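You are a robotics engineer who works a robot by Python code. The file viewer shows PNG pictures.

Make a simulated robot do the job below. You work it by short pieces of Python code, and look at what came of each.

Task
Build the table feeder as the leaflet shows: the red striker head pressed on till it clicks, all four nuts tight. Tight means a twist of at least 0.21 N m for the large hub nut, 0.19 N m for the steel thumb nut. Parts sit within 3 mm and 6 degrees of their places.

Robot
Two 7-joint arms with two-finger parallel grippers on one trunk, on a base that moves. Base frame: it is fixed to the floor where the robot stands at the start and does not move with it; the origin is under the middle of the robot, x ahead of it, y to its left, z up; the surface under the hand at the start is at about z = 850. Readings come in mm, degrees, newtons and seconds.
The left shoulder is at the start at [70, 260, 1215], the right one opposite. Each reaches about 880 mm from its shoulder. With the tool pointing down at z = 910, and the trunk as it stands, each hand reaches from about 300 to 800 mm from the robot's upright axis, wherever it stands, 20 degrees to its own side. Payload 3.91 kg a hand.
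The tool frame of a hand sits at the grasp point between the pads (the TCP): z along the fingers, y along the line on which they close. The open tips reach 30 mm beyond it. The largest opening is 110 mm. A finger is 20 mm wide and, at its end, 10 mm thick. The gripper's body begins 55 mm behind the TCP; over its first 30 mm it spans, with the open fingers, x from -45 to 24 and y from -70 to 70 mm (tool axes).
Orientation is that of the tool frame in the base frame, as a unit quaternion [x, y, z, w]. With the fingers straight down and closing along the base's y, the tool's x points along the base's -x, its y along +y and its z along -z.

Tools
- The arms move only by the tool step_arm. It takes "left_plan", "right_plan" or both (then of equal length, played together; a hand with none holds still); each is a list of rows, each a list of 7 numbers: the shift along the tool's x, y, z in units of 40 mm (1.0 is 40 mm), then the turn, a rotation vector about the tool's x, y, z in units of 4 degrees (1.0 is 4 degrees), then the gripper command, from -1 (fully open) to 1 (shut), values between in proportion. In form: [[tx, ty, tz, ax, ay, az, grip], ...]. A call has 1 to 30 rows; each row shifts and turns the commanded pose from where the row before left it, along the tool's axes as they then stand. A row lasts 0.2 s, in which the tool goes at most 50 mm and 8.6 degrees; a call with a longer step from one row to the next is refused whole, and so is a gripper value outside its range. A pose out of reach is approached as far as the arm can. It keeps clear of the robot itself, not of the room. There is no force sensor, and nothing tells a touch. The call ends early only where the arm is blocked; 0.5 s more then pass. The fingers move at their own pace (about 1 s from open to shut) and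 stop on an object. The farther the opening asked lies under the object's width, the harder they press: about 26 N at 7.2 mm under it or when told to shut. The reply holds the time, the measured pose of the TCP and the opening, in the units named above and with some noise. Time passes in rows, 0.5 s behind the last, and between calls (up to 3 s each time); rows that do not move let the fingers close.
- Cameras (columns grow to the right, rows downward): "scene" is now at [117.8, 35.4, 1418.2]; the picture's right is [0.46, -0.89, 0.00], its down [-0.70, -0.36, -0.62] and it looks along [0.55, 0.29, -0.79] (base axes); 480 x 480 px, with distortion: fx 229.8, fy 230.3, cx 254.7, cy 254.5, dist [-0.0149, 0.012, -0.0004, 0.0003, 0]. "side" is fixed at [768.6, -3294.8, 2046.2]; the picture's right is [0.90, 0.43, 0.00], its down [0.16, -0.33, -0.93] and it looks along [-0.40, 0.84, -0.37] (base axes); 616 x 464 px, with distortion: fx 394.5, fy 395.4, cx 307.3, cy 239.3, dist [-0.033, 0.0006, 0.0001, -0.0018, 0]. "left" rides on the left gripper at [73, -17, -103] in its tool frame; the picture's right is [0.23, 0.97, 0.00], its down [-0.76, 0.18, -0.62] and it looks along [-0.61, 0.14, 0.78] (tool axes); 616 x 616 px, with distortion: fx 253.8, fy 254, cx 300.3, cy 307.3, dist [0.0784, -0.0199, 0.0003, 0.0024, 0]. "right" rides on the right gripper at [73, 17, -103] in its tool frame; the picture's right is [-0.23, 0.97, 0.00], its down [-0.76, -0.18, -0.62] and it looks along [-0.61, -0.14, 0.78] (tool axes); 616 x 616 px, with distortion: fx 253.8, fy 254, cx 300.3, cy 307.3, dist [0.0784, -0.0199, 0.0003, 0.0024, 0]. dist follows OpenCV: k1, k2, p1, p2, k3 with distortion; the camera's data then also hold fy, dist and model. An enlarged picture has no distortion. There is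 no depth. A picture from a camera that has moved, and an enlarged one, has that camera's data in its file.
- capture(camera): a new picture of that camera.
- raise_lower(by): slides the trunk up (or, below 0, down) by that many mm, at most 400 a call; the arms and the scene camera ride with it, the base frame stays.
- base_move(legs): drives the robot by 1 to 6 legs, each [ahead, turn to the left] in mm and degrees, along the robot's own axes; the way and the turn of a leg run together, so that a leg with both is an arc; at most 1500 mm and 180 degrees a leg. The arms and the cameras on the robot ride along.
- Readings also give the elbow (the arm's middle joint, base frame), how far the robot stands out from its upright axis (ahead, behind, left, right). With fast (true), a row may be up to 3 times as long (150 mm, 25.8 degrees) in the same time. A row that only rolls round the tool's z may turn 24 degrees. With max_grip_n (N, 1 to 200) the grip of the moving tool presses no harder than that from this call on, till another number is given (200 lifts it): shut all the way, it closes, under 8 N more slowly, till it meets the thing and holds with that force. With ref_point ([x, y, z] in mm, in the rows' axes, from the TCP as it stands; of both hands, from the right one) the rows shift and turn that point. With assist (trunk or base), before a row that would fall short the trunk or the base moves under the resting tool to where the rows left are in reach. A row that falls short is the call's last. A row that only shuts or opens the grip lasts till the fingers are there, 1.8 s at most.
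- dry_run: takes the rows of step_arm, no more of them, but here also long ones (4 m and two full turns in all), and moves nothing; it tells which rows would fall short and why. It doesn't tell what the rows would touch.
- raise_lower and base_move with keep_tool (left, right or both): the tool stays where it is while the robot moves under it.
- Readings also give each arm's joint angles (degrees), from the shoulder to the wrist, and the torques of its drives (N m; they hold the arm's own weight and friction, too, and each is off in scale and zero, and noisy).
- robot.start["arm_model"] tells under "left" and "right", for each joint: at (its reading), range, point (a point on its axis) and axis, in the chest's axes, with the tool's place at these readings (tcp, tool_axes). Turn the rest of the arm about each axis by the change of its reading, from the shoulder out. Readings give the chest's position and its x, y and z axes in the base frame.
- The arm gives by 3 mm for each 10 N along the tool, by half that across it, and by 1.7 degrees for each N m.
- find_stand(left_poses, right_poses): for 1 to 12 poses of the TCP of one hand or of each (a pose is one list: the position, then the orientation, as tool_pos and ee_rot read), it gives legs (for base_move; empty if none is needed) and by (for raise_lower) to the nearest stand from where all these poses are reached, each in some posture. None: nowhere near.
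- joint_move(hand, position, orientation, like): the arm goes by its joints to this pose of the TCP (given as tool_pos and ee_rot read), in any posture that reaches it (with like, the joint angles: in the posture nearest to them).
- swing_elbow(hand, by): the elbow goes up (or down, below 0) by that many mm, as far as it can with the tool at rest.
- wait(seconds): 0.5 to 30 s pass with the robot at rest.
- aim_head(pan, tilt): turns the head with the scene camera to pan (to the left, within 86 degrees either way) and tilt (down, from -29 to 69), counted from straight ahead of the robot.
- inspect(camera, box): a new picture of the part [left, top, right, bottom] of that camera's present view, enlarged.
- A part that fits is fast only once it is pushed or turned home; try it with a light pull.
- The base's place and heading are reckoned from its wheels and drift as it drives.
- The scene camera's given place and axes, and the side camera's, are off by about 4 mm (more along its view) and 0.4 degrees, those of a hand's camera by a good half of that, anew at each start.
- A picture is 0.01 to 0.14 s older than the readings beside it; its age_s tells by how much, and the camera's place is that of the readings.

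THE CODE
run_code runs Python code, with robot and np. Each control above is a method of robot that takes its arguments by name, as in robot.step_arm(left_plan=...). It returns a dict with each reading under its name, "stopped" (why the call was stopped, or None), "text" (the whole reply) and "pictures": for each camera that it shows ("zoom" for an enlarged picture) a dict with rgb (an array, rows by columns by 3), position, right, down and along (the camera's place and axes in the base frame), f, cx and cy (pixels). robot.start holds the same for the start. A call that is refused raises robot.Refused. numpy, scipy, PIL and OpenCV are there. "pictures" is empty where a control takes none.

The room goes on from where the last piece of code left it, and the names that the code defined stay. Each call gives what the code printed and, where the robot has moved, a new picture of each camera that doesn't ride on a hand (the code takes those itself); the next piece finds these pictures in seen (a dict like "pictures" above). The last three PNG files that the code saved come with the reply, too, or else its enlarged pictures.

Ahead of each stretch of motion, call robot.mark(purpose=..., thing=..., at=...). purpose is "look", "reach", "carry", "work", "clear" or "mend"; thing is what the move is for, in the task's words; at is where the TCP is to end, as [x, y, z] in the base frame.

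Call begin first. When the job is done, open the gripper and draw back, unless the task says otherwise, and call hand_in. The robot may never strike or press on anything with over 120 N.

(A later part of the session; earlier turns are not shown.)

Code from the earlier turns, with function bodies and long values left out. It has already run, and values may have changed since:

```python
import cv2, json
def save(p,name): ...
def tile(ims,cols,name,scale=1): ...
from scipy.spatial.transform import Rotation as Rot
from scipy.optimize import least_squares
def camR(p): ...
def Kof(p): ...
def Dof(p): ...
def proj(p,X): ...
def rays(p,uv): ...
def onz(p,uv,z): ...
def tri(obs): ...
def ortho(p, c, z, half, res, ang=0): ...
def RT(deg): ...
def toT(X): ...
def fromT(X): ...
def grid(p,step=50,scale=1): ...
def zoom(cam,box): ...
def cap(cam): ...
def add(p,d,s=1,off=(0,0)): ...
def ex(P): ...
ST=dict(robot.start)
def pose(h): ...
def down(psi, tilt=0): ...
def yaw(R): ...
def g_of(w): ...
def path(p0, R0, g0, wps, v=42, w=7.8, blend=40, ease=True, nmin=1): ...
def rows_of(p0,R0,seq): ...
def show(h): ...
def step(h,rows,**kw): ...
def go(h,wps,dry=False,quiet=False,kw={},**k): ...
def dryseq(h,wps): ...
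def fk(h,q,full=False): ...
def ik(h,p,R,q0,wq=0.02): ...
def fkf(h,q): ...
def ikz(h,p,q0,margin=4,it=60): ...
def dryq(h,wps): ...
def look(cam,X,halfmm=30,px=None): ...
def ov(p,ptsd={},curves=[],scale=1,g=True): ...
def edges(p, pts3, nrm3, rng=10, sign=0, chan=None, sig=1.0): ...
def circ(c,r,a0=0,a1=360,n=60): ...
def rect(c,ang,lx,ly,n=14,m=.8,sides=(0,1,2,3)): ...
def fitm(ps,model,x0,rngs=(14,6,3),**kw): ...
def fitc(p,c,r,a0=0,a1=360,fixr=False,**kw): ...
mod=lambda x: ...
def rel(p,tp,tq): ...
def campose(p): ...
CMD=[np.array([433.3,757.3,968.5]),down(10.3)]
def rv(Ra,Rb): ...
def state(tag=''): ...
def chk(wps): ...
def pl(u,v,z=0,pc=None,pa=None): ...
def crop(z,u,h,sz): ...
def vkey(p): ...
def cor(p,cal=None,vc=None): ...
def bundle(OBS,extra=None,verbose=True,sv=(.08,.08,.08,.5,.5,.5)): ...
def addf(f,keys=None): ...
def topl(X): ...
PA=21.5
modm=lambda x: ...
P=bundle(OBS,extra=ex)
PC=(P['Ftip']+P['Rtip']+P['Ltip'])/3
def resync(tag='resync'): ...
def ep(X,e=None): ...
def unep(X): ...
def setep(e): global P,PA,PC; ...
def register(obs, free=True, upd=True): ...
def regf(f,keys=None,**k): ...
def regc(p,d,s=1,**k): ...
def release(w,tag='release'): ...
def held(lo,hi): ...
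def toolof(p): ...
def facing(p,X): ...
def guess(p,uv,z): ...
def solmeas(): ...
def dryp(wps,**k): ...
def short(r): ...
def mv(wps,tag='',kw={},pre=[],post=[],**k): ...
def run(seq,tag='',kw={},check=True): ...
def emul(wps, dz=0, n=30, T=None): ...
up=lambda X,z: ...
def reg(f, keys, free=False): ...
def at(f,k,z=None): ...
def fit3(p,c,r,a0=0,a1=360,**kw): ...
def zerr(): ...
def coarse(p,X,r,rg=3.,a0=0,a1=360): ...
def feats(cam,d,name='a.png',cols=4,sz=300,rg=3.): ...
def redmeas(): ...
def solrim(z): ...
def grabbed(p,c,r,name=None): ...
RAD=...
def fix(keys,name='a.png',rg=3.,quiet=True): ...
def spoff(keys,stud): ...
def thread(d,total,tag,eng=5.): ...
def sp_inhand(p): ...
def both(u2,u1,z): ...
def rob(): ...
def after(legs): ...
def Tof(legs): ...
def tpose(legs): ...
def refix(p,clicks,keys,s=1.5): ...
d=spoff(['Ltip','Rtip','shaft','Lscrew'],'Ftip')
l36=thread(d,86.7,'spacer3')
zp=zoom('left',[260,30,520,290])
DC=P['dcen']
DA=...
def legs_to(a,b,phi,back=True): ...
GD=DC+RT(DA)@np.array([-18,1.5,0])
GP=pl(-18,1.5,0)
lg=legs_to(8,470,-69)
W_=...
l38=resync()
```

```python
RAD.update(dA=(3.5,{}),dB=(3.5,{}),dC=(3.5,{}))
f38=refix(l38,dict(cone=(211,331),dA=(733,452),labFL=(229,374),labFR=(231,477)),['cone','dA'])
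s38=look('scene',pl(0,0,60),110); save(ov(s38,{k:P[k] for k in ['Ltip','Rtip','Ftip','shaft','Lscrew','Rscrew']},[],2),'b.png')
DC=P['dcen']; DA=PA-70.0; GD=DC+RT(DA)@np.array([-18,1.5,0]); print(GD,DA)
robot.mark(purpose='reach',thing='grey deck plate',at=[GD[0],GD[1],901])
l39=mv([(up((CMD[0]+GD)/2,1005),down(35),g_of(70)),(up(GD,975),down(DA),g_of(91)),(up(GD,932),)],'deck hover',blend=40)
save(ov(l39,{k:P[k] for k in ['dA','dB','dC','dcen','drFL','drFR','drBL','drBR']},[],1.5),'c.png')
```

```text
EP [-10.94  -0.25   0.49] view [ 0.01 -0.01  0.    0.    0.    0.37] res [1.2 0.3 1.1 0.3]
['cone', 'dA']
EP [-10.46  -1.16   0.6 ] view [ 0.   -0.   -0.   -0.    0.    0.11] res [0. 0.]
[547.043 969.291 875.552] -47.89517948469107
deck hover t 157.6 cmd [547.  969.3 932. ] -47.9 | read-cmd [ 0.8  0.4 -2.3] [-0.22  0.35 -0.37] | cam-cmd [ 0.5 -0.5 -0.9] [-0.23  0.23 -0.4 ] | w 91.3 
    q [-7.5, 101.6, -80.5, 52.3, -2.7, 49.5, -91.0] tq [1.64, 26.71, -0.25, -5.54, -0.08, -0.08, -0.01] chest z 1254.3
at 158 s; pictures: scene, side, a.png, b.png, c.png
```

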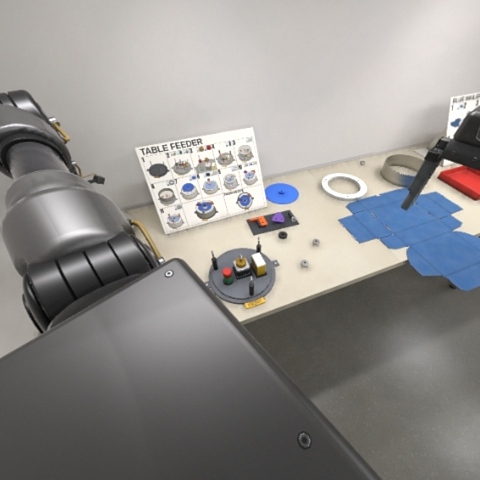

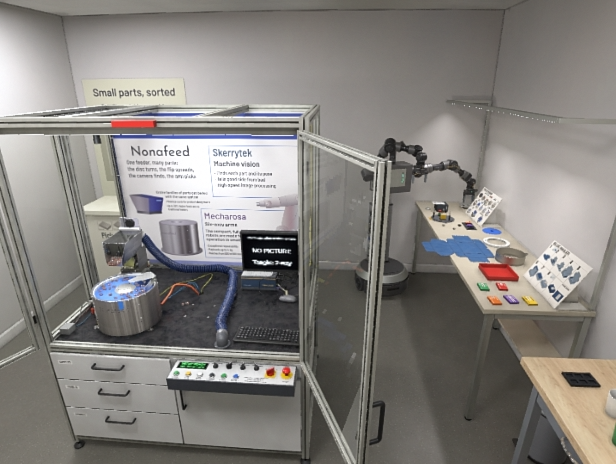

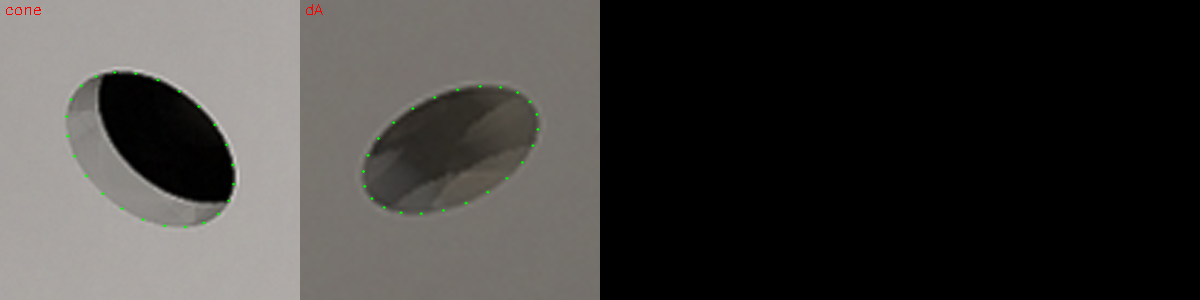

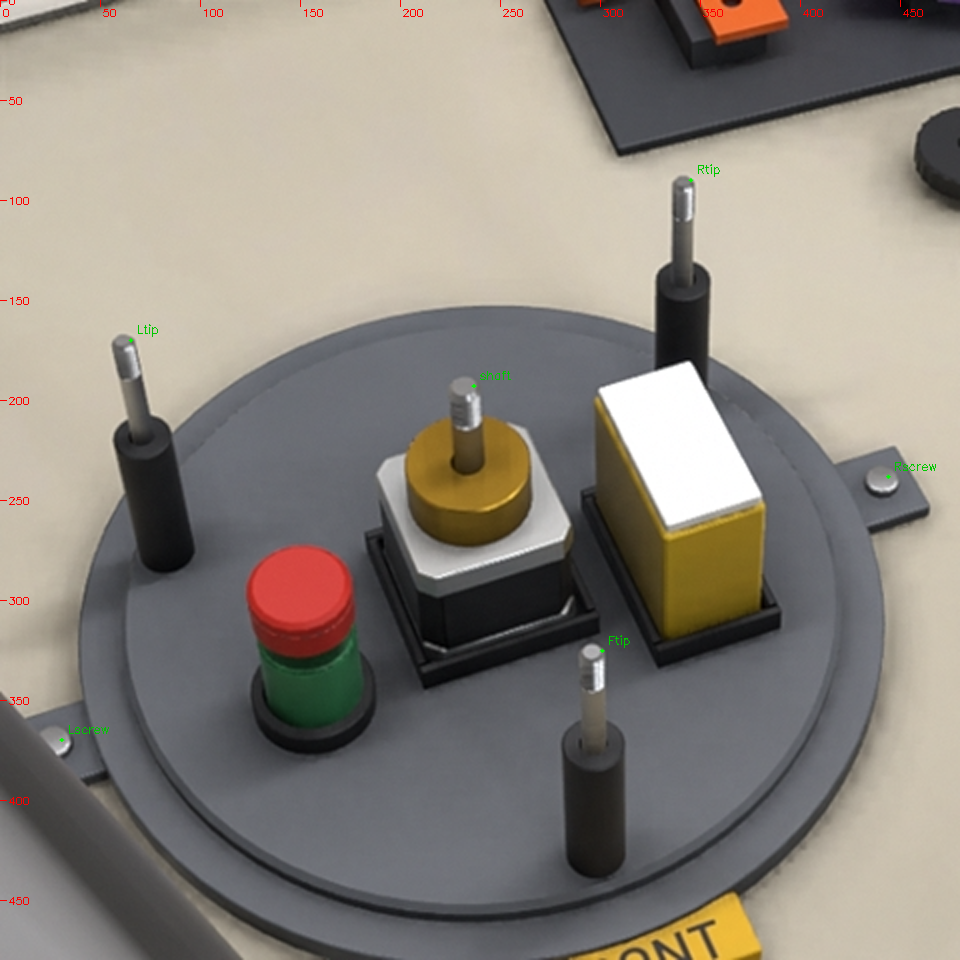

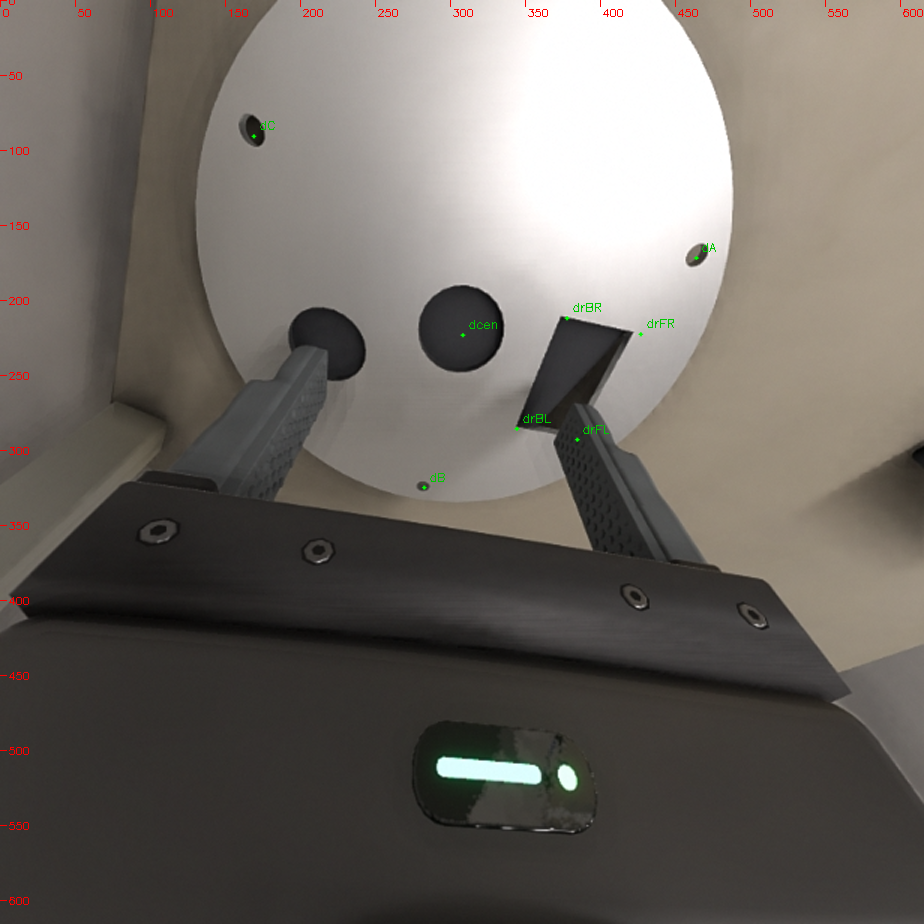

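```python
DM=dict(dA=np.array([43,-74.48,0]),dC=np.array([43,74.48,0]),dB=np.array([-86.,0,0]))
f39=feats('left',{k:(guess(l39,np.array(uv)/1.5,875.5),3.5) for k,uv in dict(dA=(697,254),dC=(252,130),dB=(423,486)).items()})
def fitpose(f,M,x0,tilt=True,prior=None):
    def g(x):
        R=Rot.from_euler('z',x[3],degrees=True)*Rot.from_rotvec(np.radians([x[4],x[5],0]))
        return np.r_[np.concatenate([proj(cor(f[k][0]),x[:3]+R.apply(M[k]))[0]-f[k][1] for k in M if k in f]),x[4:]*(prior or (.01 if tilt else 100))]
    s=least_squares(g,x0); x=s.x; print('pose',np.round(x,2),'res',np.round(s.fun,1))
    return x[:3],Rot.from_euler('z',x[3],degrees=True)*Rot.from_rotvec(np.radians([x[4],x[5],0]))
Dp,DR=fitpose(f39,DM,np.r_[DC,DA,0,0],tilt=False)
dk=lambda X:DR.inv().apply(np.array(X)-Dp)
za=look('left',Dp+DR.apply([-18,52,0]),25); zb=look('left',Dp,25); zc=look('left',Dp+DR.apply([-12,-52,0]),35); zd=look('left',Dp+DR.apply([0,96,0]),25)
fa=facing(za,Dp)
cs,rs,e=fitc(za,Dp+DR.apply([-18,52,0]),16,DA-150,DA+60,rngs=(14,5,3),sign=1); print('striker hole',dk(cs),rs,e)
cc,rc_,e=fitc(zb,Dp,18,rngs=(14,5,3),sign=1); print('centre hole',dk(cc),rc_,e)
xr,e=fitm(zc,lambda x:rect(Dp+DR.apply([x[0],x[1],0]),DA,x[2],x[3],m=.6),[-12,-52,52,30],rngs=(10,5,3),sign=1); print('slot',xr,e)
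co,ro,e=fitc(l39,Dp,96,rngs=(3,3),sign=-1); print('rim',dk(co),ro,e)
tp,tR=toolof(l39); print('tool in deck',dk(tp),yaw(tR)-yaw(DR))
tile([ov(za,{},[circ(cs,rs)[0]]),ov(zb,{},[circ(cc,rc_)[0]]),ov(zc,{},[rect(Dp+DR.apply([xr[0],xr[1],0]),DA,xr[2],xr[3])[0]]),ov(f39['dC'][0],{},[circ(f39['dC'][2]-[0,0,4],3.5)[0],circ(f39['dC'][2]-[0,0,5],3.5,n=20)[0]])],2,'b.png')
```

```text
dA [532.46 872.76 875.5 ] d [-0.33  0.17] r 3.58 (0.05, 60) score 3.29
dC [643.61 972.77 875.5 ] d [0.01 0.13] r 3.59 (0.05, 51) score 2.10
dB [ 501.3  1019.11  875.5 ] d [0.01 0.09] r 3.59 (0.03, 60) score 2.41
pose [559.34 954.75 876.13 -48.02   0.     0.  ] res [ 0.2  0.2 -0.2  0.1 -0.  -0.5  0.   0.1]
striker hole [-18.022  52.004  -0.   ] 15.393956893794831 (0.25, 60)
centre hole [-0.011 -0.031 -0.   ] 17.377914770504216 (0.34, 60)
slot [-11.987 -52.025  52.958  30.96 ] (0.19, 50)
rim [0.163 0.239 0.   ] 95.8515800277397 (0.03, 42)
tool in deck [-18.334   0.564  54.946] -0.27797023217635086
at 158 s; pictures: a.png, b.png
```

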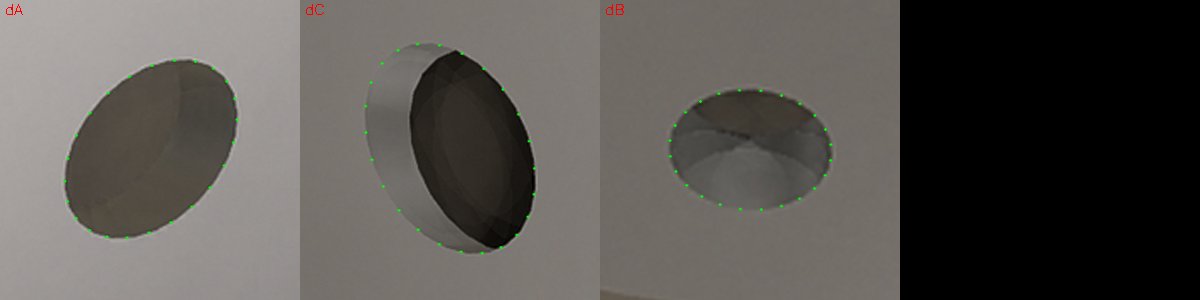

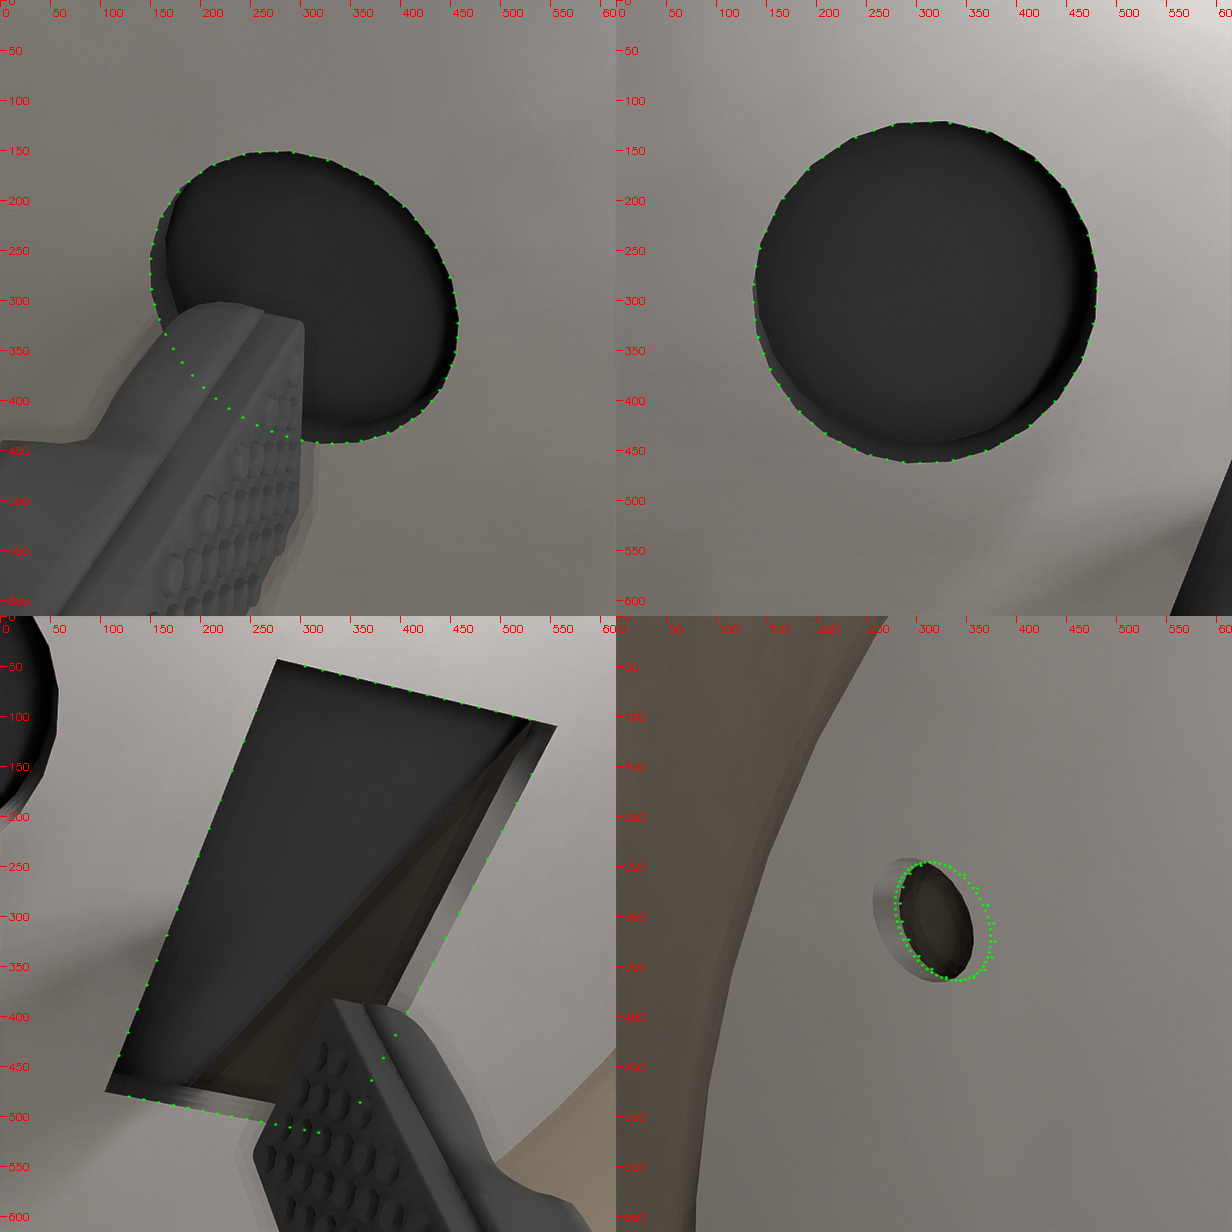

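```python
p=cap('left'); save(p['rgb'],'a.png'); s=cap('scene'); save(cv2.resize(s['rgb'],None,fx=2,fy=2,interpolation=cv2.INTER_CUBIC),'b.png')
```

```text
at 158 s; pictures: a.png, b.png
```

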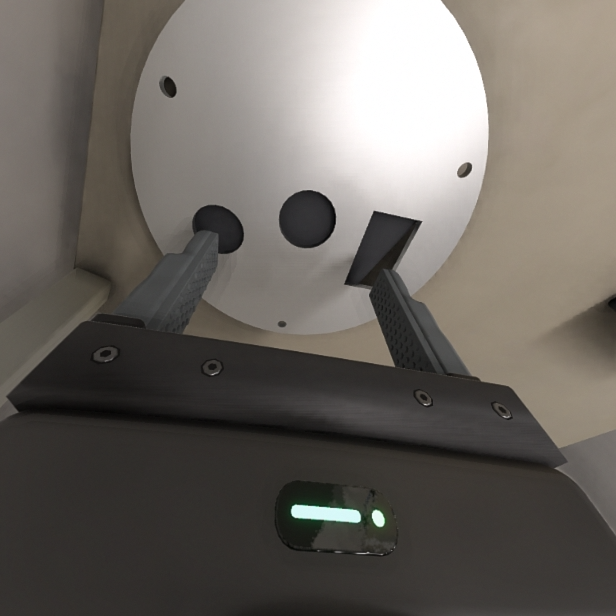

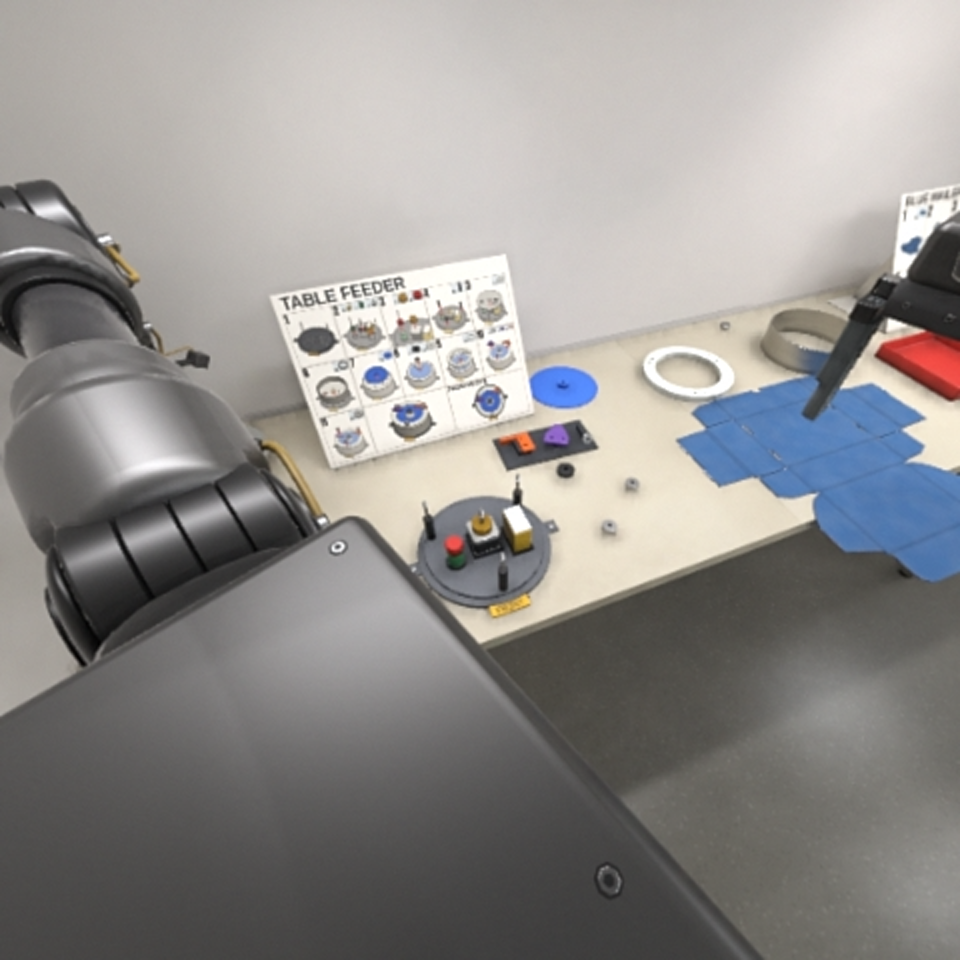

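```python
d=DR.apply([0.3,1.3,0]); tgt=CMD[0]+d+[0,0,-29.2]
robot.mark(purpose='reach',thing='grey deck',at=[float(x) for x in tgt])
p=mv([(CMD[0]+d+[0,0,-15],),(tgt,)],'deck down',v=12)
print(zerr())
f=feats('left',{k:(Dp+DR.apply(v),3.58) for k,v in DM.items() if k!='dB'}|{'dcen':(Dp,17.4)},name='b.png')
tp,tR=toolof(p); print(DR.inv().apply(tp-Dp))
save(p['rgb'],'a.png')
zz=look('left',Dp+DR.apply([-18,0,0]),75); save(zz['rgb'],'c.png')
```

```text
deck down t 158.6 cmd [548.2 969.9 902.8] -47.9 | read-cmd [ 0.2 -0.4  0.7] [-0.37  0.29 -0.37] | cam-cmd [ 0.7 -1.   0.7] [-0.27  0.24 -0.42] | w 91.3 
    q [-10.6, 97.6, -76.5, 48.6, -4.2, 49.2, -92.2] tq [0.73, 25.87, -0.14, -5.58, -0.11, -0.09, -0.08] chest z 1254.7
0.6812902820527142
dA [532.81 872.57 876.13] d [ 0.07 -0.39] r 3.57 (0.06, 60) score 3.43
dC [643.54 972.2  876.13] d [ 0.07 -0.41] r 3.58 (0.22, 46) score 2.17
dcen [559.37 954.34 876.13] d [ 0.03 -0.41] r 17.38 (0.47, 60) score 3.58
[-17.517   1.686  27.334]
at 159 s; pictures: scene, side, b.png, a.png, c.png
```

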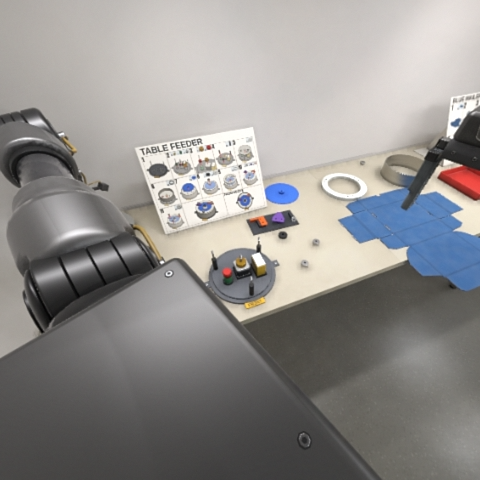

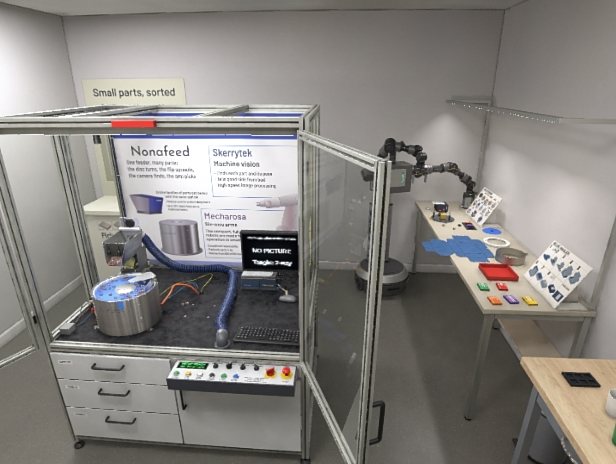

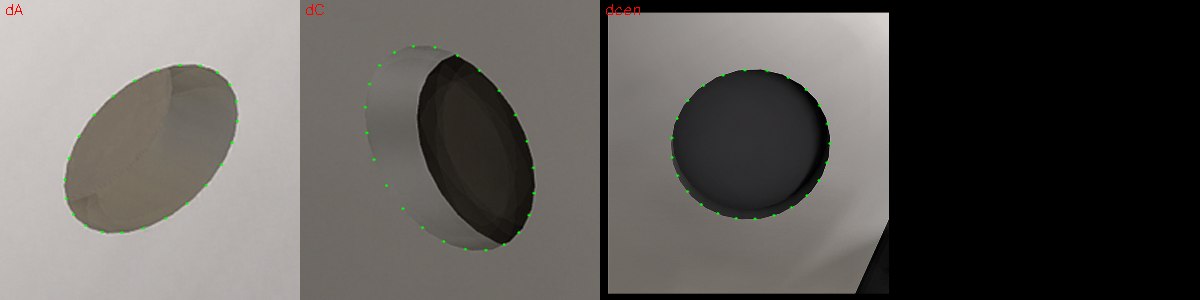

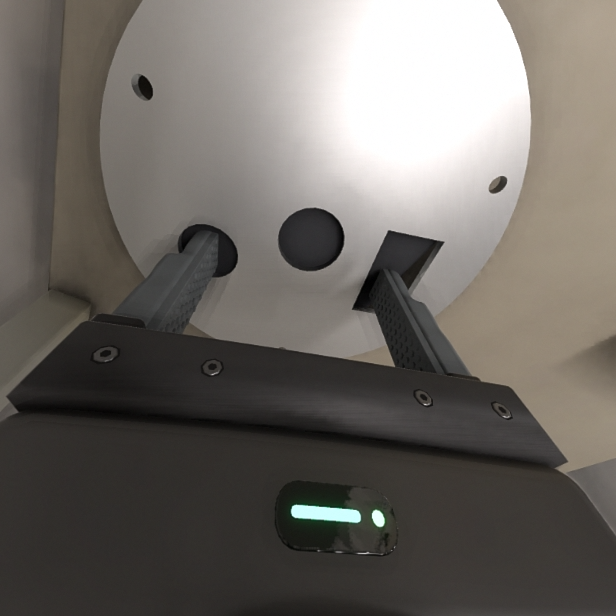

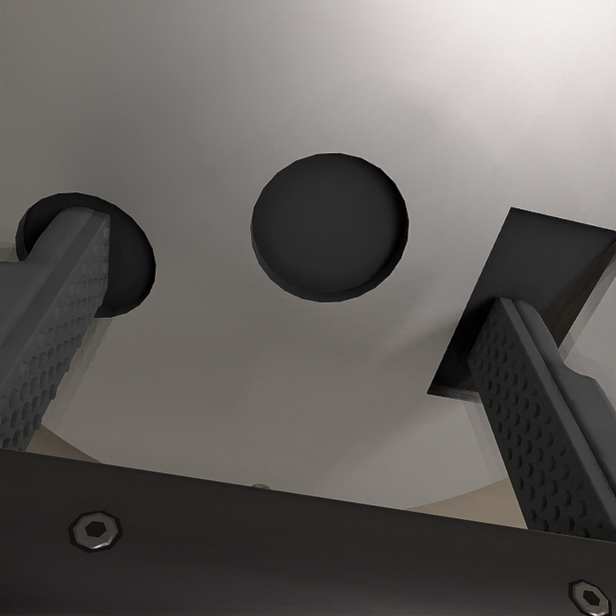

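```python
M2=dict(DM); M2['dcen']=np.zeros(3)
Dp2,DR2=fitpose(f,M2,[*Dp,-48,0,0],tilt=False)
print(DR2.inv().apply(tp-Dp2), yaw(tR)-DR2.as_euler('zyx',degrees=True)[0])
# finger tip corners overlay
w=91.3/2
pts={'a':tp+tR.apply([10,w,30]),'b':tp+tR.apply([10,-w,30]),'c':tp+tR.apply([-10,w,30]),'d':tp+tR.apply([-10,-w,30])}
z1=look('left',pts['a'],25); z2=look('left',pts['b'],25)
tile([ov(z1,pts,[],1,False),ov(z2,pts,[],1,False)],2,'a.png')
```

```text
pose [559.4  954.35 876.13 -48.02   0.     0.  ] res [ 0.2  0.1  0.   0.1 -0.3 -0.2  0.   0. ]
[-17.857   1.906  27.335] -0.2925972661981078
at 159 s; pictures: a.png
```

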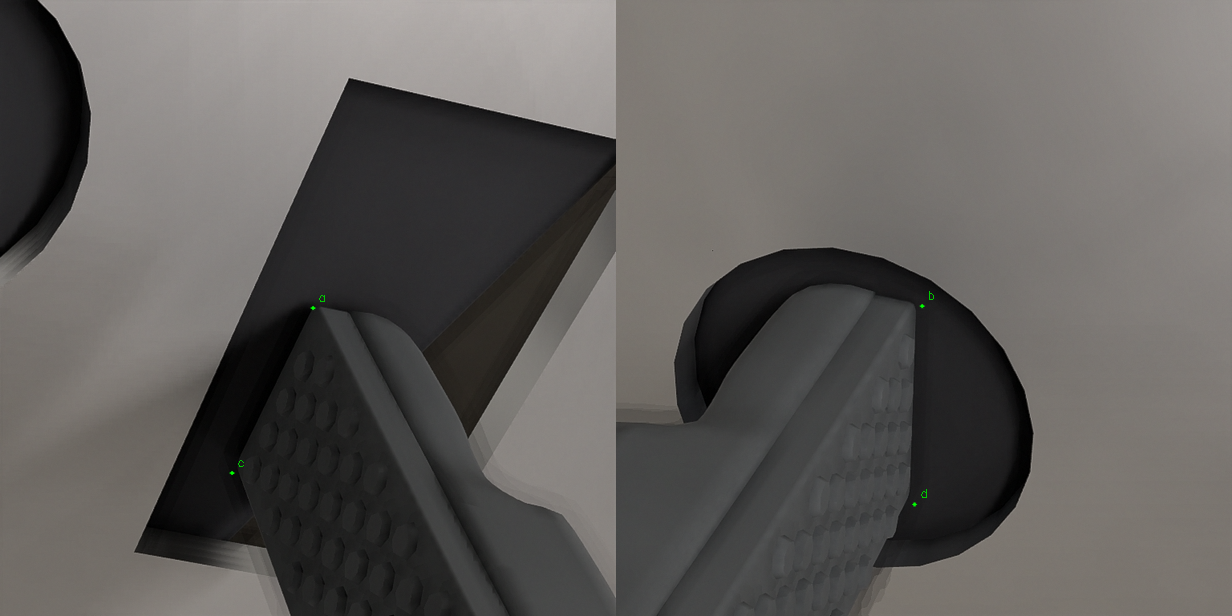

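```python
tgt=CMD[0]+[0,0,-1.8]
robot.mark(purpose='reach',thing='grey deck',at=[float(x) for x in tgt])
p=mv([(tgt,)],'deck grip',post=[1.0],kw=dict(max_grip_n=200))
held(70,80)
p=cap('left')
f=feats('left',{k:(Dp2+DR2.apply(v),3.58) for k,v in DM.items() if k!='dB'}|{'dcen':(Dp2,17.4)},name='b.png')
tp,tR=toolof(f['dA'][0])
Dp3,DR3=fitpose(f,M2,[*Dp2,-48,0,0],tilt=True)
print(DR3.inv().apply(tp-Dp3))
save(p['rgb'],'a.png')
```

```text
deck grip t 160.1 cmd [548.2 969.9 901. ] -47.9 | read-cmd [-0.  -0.2  1.2] [-0.1   0.05 -0.16] | cam-cmd [-0.9 -0.2  2.7] [-0.19 -0.09 -0.14] | w 76.3 
    q [-10.2, 97.6, -76.9, 48.8, -4.0, 48.7, -91.9] tq [0.42, 23.98, 0.82, -4.92, -0.14, -0.1, -0.14] chest z 1254.2
dA [531.39 873.01 876.13] d [-1.41  0.45] r 3.59 (0.04, 60) score 3.44
dC [642.44 973.43 876.13] d [-1.1   1.23] r 3.59 (0.23, 47) score 2.04
dcen [557.96 955.29 876.13] d [-1.44  0.94] r 17.45 (0.3, 60) score 2.83
pose [558.2  955.16 876.73 -47.87  -0.04  -0.04] res [-0. -0.  0. -0.  0.  0. -0. -0.]
[-18.119   1.657  26.946]
at 160 s; pictures: scene, side, b.png, a.png
```

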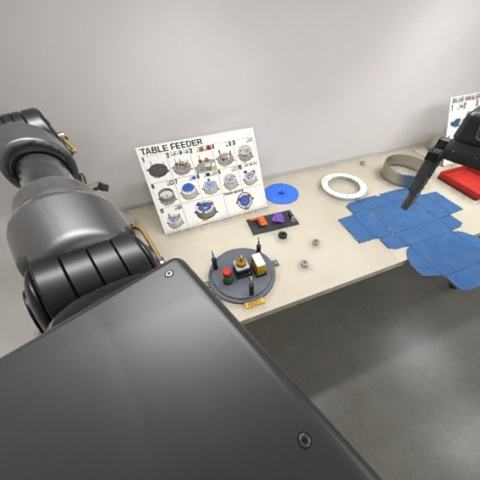

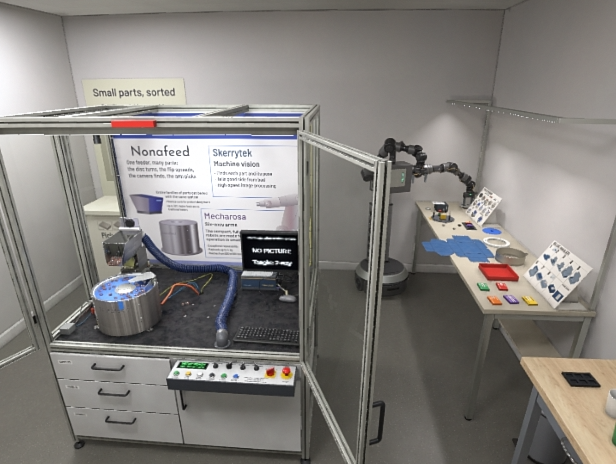

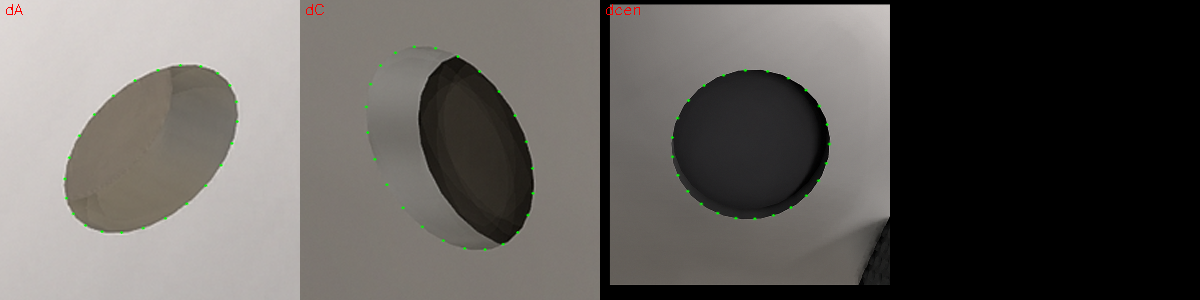

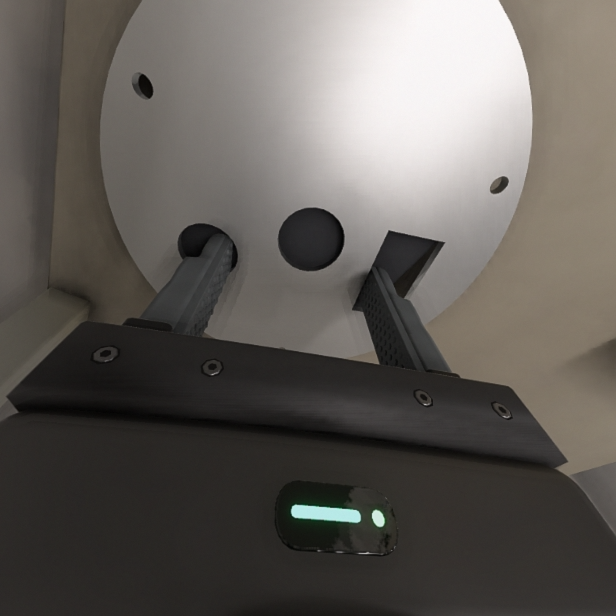

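```python
tgt=CMD[0]+[0,0,25]
robot.mark(purpose='carry',thing='grey deck',at=[float(x) for x in pl(-18,1.5,135)])
rel_p,rel_R=tR.inv().apply(Dp3-tp),tR.inv()*DR3
p=mv([(tgt,)],'deck lift',v=10)
def deckpose(name='b.png',keys=('dA','dC','dcen'),rg=3.):
    global rel_p,rel_R
    p=cap('left'); tp,tR=toolof(p); Dq,DRq=tp+tR.apply(rel_p),tR*rel_R
    f=feats('left',{k:(Dq+DRq.apply(M2[k]),17.4 if k=='dcen' else 3.58) for k in keys},name=name,rg=rg)
    tp,tR=toolof(f[keys[0]][0])
    Dq,DRq=fitpose(f,M2,[*Dq,DRq.as_euler('zyx',degrees=True)[0],0,0],tilt=True)
    print('tool in deck',DRq.inv().apply(tp-Dq),'rel change',np.round(np.degrees(((tR.inv()*DRq)*rel_R.inv()).as_rotvec()),2))
    rel_p,rel_R=tR.inv().apply(Dq-tp),tR.inv()*DRq
    return Dq,DRq
deckpose(); save(p['rgb'],'a.png')
```

```text
deck lift t 161.4 cmd [548.2 969.9 926. ] -47.9 | read-cmd [ 1.5  0.6 -1.5] [-0.06  0.15 -0.16] | cam-cmd [ 0.1 -0.8 -1.1] [-0.08  0.04 -0.14] | w 76.3 
    q [-8.5, 100.8, -79.6, 51.5, -2.5, 49.2, -90.7] tq [1.13, 28.03, 0.56, -6.65, -0.12, 0.05, -0.11] chest z 1254.5
dA [532.8  872.77 897.88] d [0.   0.01] r 3.57 (0.04, 60) score 3.36
dC [643.28 972.71 897.71] d [0.01 0.02] r 3.58 (0.21, 48) score 2.07
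dcen [559.18 954.63 897.9 ] d [-0.01  0.01] r 17.39 (0.37, 60) score 3.47
pose [559.19 954.62 897.92 -47.87  -0.05   0.15] res [ 0.  0. -0.  0.  0. -0. -0.  0.]
tool in deck [-18.118   1.66   26.918] rel change [ 0.01 -0.01 -0.  ]
at 161 s; pictures: scene, side, b.png, a.png
```

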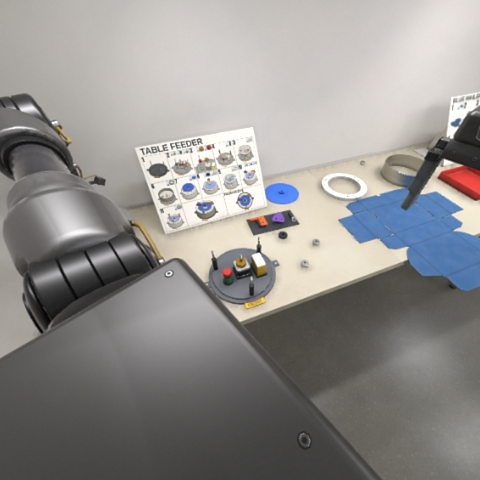

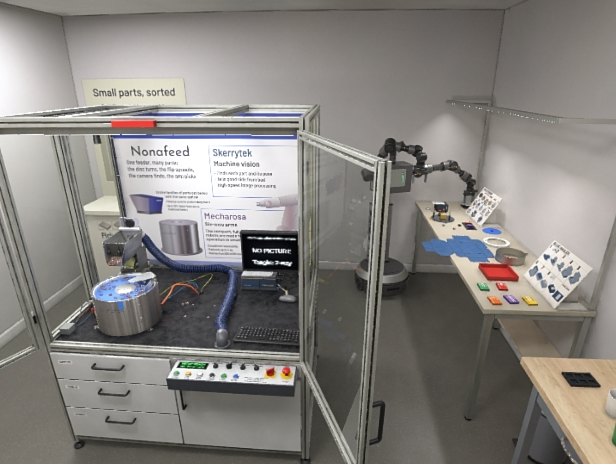

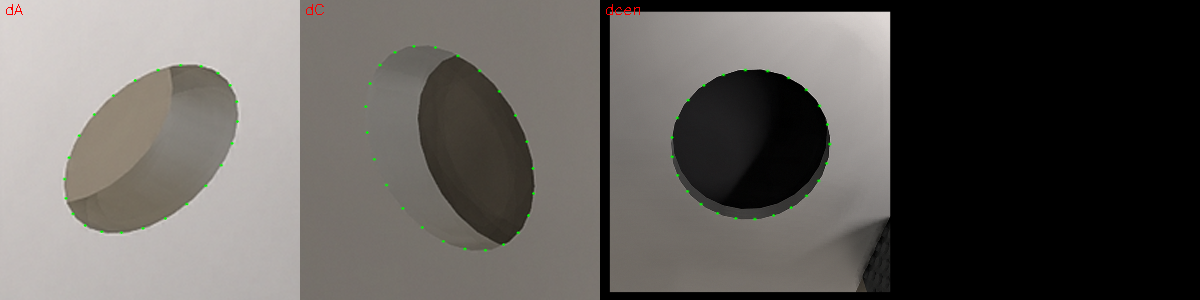

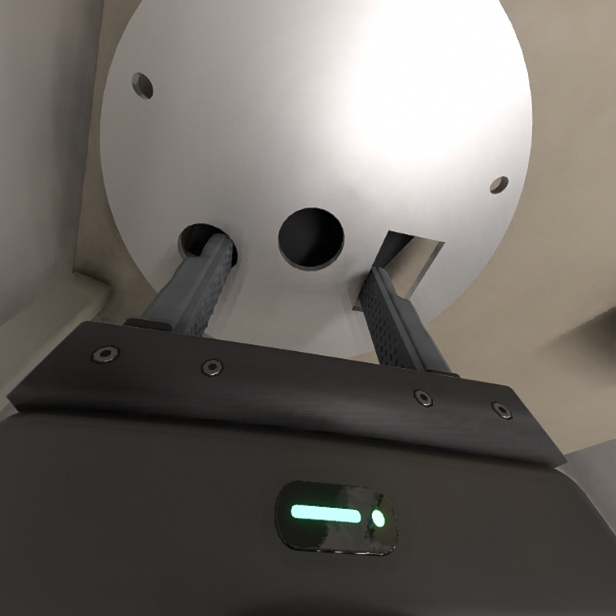

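```python
print(toT(unep(CMD[0])),PC,PA)
Rdes=Rot.from_euler('z',PA,degrees=True)*rel_R.inv()
print(yaw(Rdes), np.degrees((Rdes*down(yaw(Rdes)).inv()).as_rotvec()))
Rg=down(yaw(Rdes))
GP=pl(-18.1,1.7+1.5,143)
y0=yaw(CMD[1]); y1=yaw(Rg)
wps=[(up(CMD[0],1005),down(y0+8)),(ep(fromT([650,520,1012])),down(y0+45)),(up(GP,1012),Rg),(GP,Rg)]
print(emul(wps))
robot.mark(purpose='carry',thing='grey deck',at=[float(x) for x in GP])
p=mv(wps,'deck carry',v=32,w=6,blend=50)
Dq,DRq=deckpose()
save(ov(p,{k:P[k] for k in ['shaft','hub','nut1','nut2','cone','Ltip','Rtip','Ftip','oH','pH','Lscrew','Rscrew']},[],1.5),'a.png')
```

```text
[881.391 693.487 926.   ] [376.084 444.179 850.668] 22.104820515308926
21.938146405740508 [ 0.039 -0.179 -0.   ]
ok
deck carry t 167.3 cmd [358.1 440.3 993.7] 21.9 | read-cmd [ 2.2  2.2 -0.3] [-0.25  0.07 -0.15] | cam-cmd [ 1.2  0.5 -0.3] [-0.2   0.04 -0.29] | w 75.9 
    q [-41.1, 134.6, 11.0, 136.6, -40.6, -1.8, 46.1] tq [15.19, 8.66, 4.62, 0.32, -0.19, -0.11, -0.14] chest z 1255.1
dA [444.22 392.93 966.34] d [0.03 0.14] r 3.57 (0.02, 60) score 3.79
dC [388.89 531.09 965.99] d [0.05 0.02] r 3.57 (0.18, 60) score 3.55
dcen [376.65 446.01 966.39] d [0.06 0.06] r 17.39 (0.4, 47) score 3.05
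pose [376.64 446.   966.34  21.82  -0.12   0.37] res [ 0.  0. -0.  0.  0. -0. -0.  0.]
tool in deck [-18.216   1.64   26.937] rel change [ 0.01 -0.08 -0.01]
at 167 s; pictures: scene, side, b.png, a.png
```

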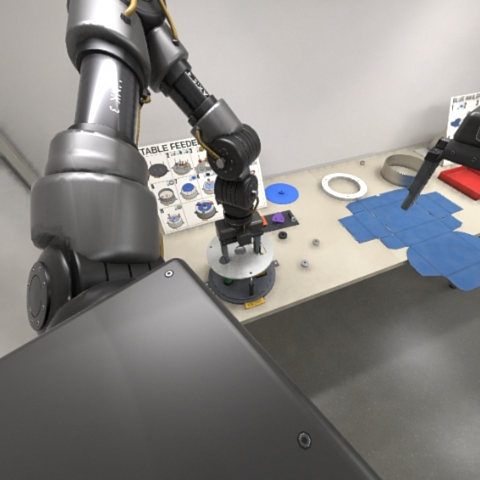

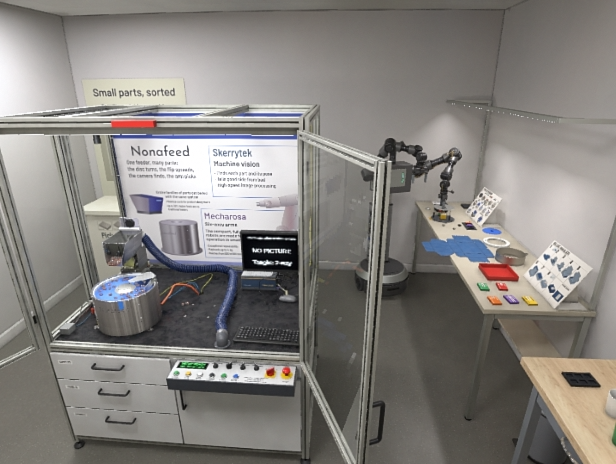

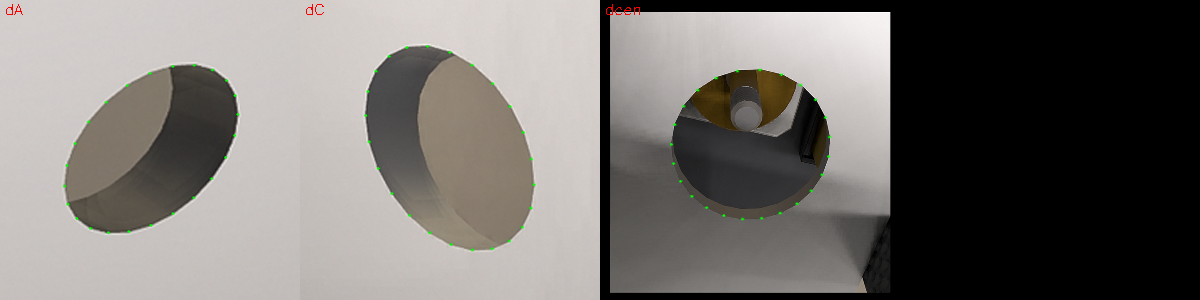

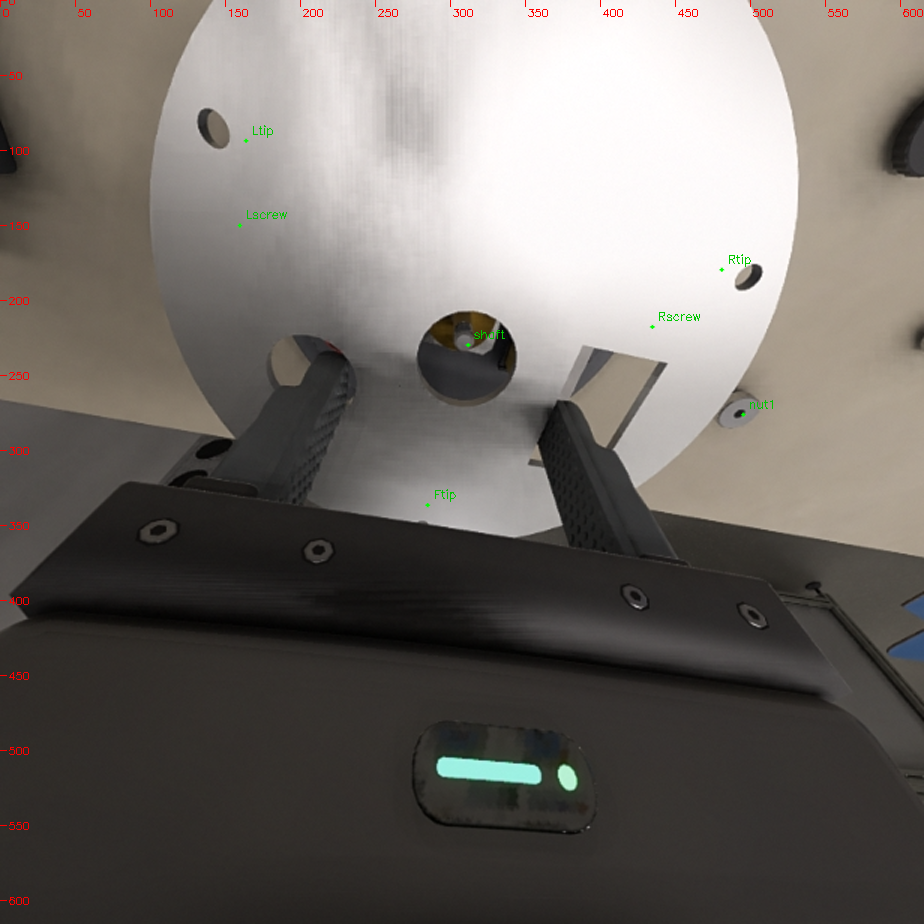

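```python
import inspect as _i
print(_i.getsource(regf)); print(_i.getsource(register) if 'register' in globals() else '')
p=cap('left')
gs=guess(p,[464/1.5,336/1.5],P['shaft'][2]); gn=guess(p,[739/1.5,413/1.5],P['nut1'][2])
print(gs-P['shaft'],gn-P['nut1'])
f=feats('left',{'shaft':(gs,2.98,{'fixr':True}),'nut1':(gn,3.36)},rg=2.5)
for k in f: print(k,(f[k][2]-P[k])@RT(PA))
z=look('scene',pl(0,0,80),130); save(ov(z,{k:P[k] for k in ['shaft','Ltip','Rtip','Ftip','Fbot','nut1']},[],1.5,False),'b.png')
```

```text
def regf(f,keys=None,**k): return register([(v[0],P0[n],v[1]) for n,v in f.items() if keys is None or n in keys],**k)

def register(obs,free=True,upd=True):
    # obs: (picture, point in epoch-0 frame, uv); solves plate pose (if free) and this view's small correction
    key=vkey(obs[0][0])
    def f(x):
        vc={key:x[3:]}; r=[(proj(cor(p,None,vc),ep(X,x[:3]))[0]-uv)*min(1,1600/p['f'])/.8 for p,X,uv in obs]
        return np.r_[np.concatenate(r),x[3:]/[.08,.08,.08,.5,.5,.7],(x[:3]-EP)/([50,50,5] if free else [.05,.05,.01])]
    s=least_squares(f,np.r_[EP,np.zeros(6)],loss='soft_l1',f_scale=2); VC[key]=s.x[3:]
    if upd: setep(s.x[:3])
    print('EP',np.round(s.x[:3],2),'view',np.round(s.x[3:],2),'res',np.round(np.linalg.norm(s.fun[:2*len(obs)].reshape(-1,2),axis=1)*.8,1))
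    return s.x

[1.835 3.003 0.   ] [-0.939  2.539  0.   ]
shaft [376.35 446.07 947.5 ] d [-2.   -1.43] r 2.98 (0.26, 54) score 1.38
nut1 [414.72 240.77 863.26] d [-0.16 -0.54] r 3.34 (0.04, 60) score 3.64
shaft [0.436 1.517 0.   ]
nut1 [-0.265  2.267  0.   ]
at 167 s; pictures: a.png, b.png
```

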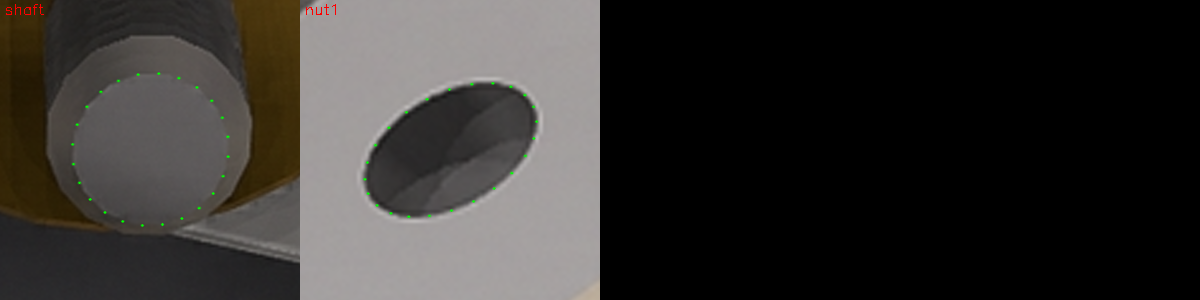

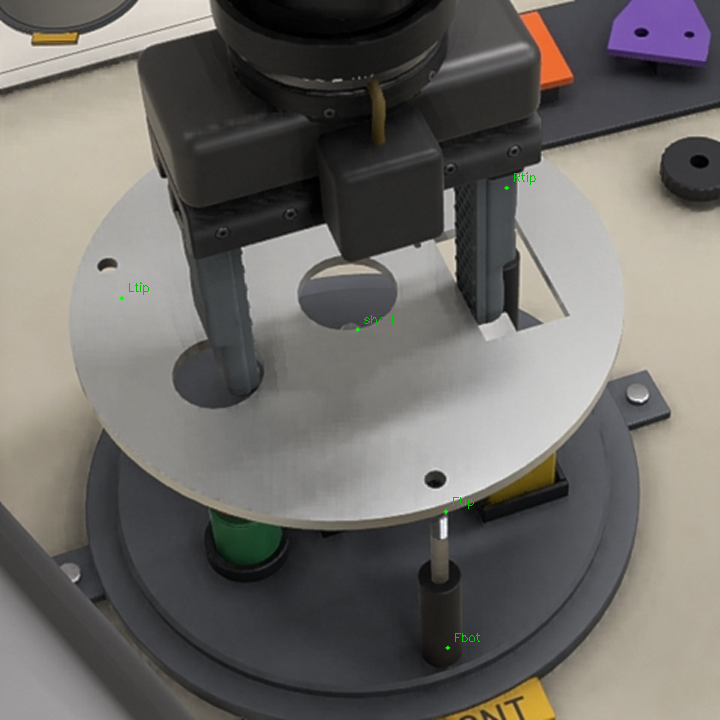

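```python
regf(f)
def deckoff():
    Dq,DRq=deckpose(name=None)
    ds=[P[s]-(Dq+DRq.apply(DM[k])) for s,k in (('Rtip','dA'),('Ltip','dC'),('Ftip','dB'))]
    for s,d in zip('RLF',ds): print(s,np.round(d@RT(PA),2))
    dy=PA-DRq.as_euler('zyx',degrees=True)[0]; print('dyaw',round(dy,2))
    return np.mean(ds,0),dy
d,dy=deckoff()
tgt=CMD[0]+[d[0],d[1],d[2]+4.5+2.0]
robot.mark(purpose='carry',thing='grey deck',at=[float(x) for x in tgt])
Rn=Rot.from_euler('z',dy,degrees=True)*CMD[1]
p=mv([(tgt,Rn)],'deck hover',v=6)
f,_=fix(['shaft','nut1'],rg=2)
d,dy=deckoff()
ims=[ov(look('left',P[k],9),{k:P[k]},[circ(P[k],1.98)[0]],1,False) for k in ('Rtip','Ltip')]
tile(ims,2,'b.png')
z=look('scene',P['Ftip'],40); save(ov(z,{},[],1.5,False),'c.png')
```

```text
EP [-10.75   0.28   0.38] view [-0.03 -0.01  0.    0.   -0.    0.44] res [0.1 0.2]
dA [444.25 392.83 966.71] d [-0.    0.01] r 3.57 (0.02, 60) score 3.88
dC [388.87 531.11 966.3 ] d [-0.    0.01] r 3.57 (0.22, 60) score 3.47
dcen [376.64 445.99 966.79] d [-0.01  0.01] r 17.40 (0.29, 46) score 3.12
pose [376.64 445.99 966.79  21.82  -0.16   0.39] res [-0.  0. -0.  0.  0. -0. -0.  0.]
tool in deck [-18.224   1.627  26.927] rel change [-0.   -0.02 -0.  ]
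R [ -0.86   0.01 -16.04]
L [ -1.01   0.01 -15.62]
F [ -0.93  -0.12 -16.71]
dyaw 0.06
deck hover t 168.2 cmd [357.3 440.  984. ] 22.0 | read-cmd [ 1.7  0.5 -0.5] [-0.25  0.07 -0.21] | cam-cmd [0.  1.4 0.9] [-0.22 -0.02 -0.23] | w 75.9 
    q [-43.2, 134.7, 11.4, 136.4, -40.0, -3.4, 46.2] tq [15.01, 8.55, 4.46, 0.46, -0.05, -0.13, -0.04] chest z 1255.1
view [ 0.    0.02 -0.09  0.54 -0.59 -0.73] res [0.2 0.2]
dA [442.83 392.82 957.13] d [ 0.01 -0.  ] r 3.57 (0.04, 60) score 3.97
dC [387.4  531.07 956.7 ] d [-0.   -0.01] r 3.57 (0.22, 60) score 3.41
dcen [375.2  445.95 957.18] d [-0.  0.] r 17.40 (0.26, 56) score 3.24
pose [375.2  445.95 957.19  21.85  -0.18   0.37] res [-0.  0. -0.  0.  0. -0. -0.  0.]
tool in deck [-18.232   1.618  26.915] rel change [-0.02 -0.02 -0.  ]
R [ 0.46 -0.51 -6.48]
L [ 0.38 -0.51 -6.  ]
F [ 0.42 -0.58 -7.08]
dyaw 0.03
at 168 s; pictures: scene, side, a.png, b.png, c.png
```

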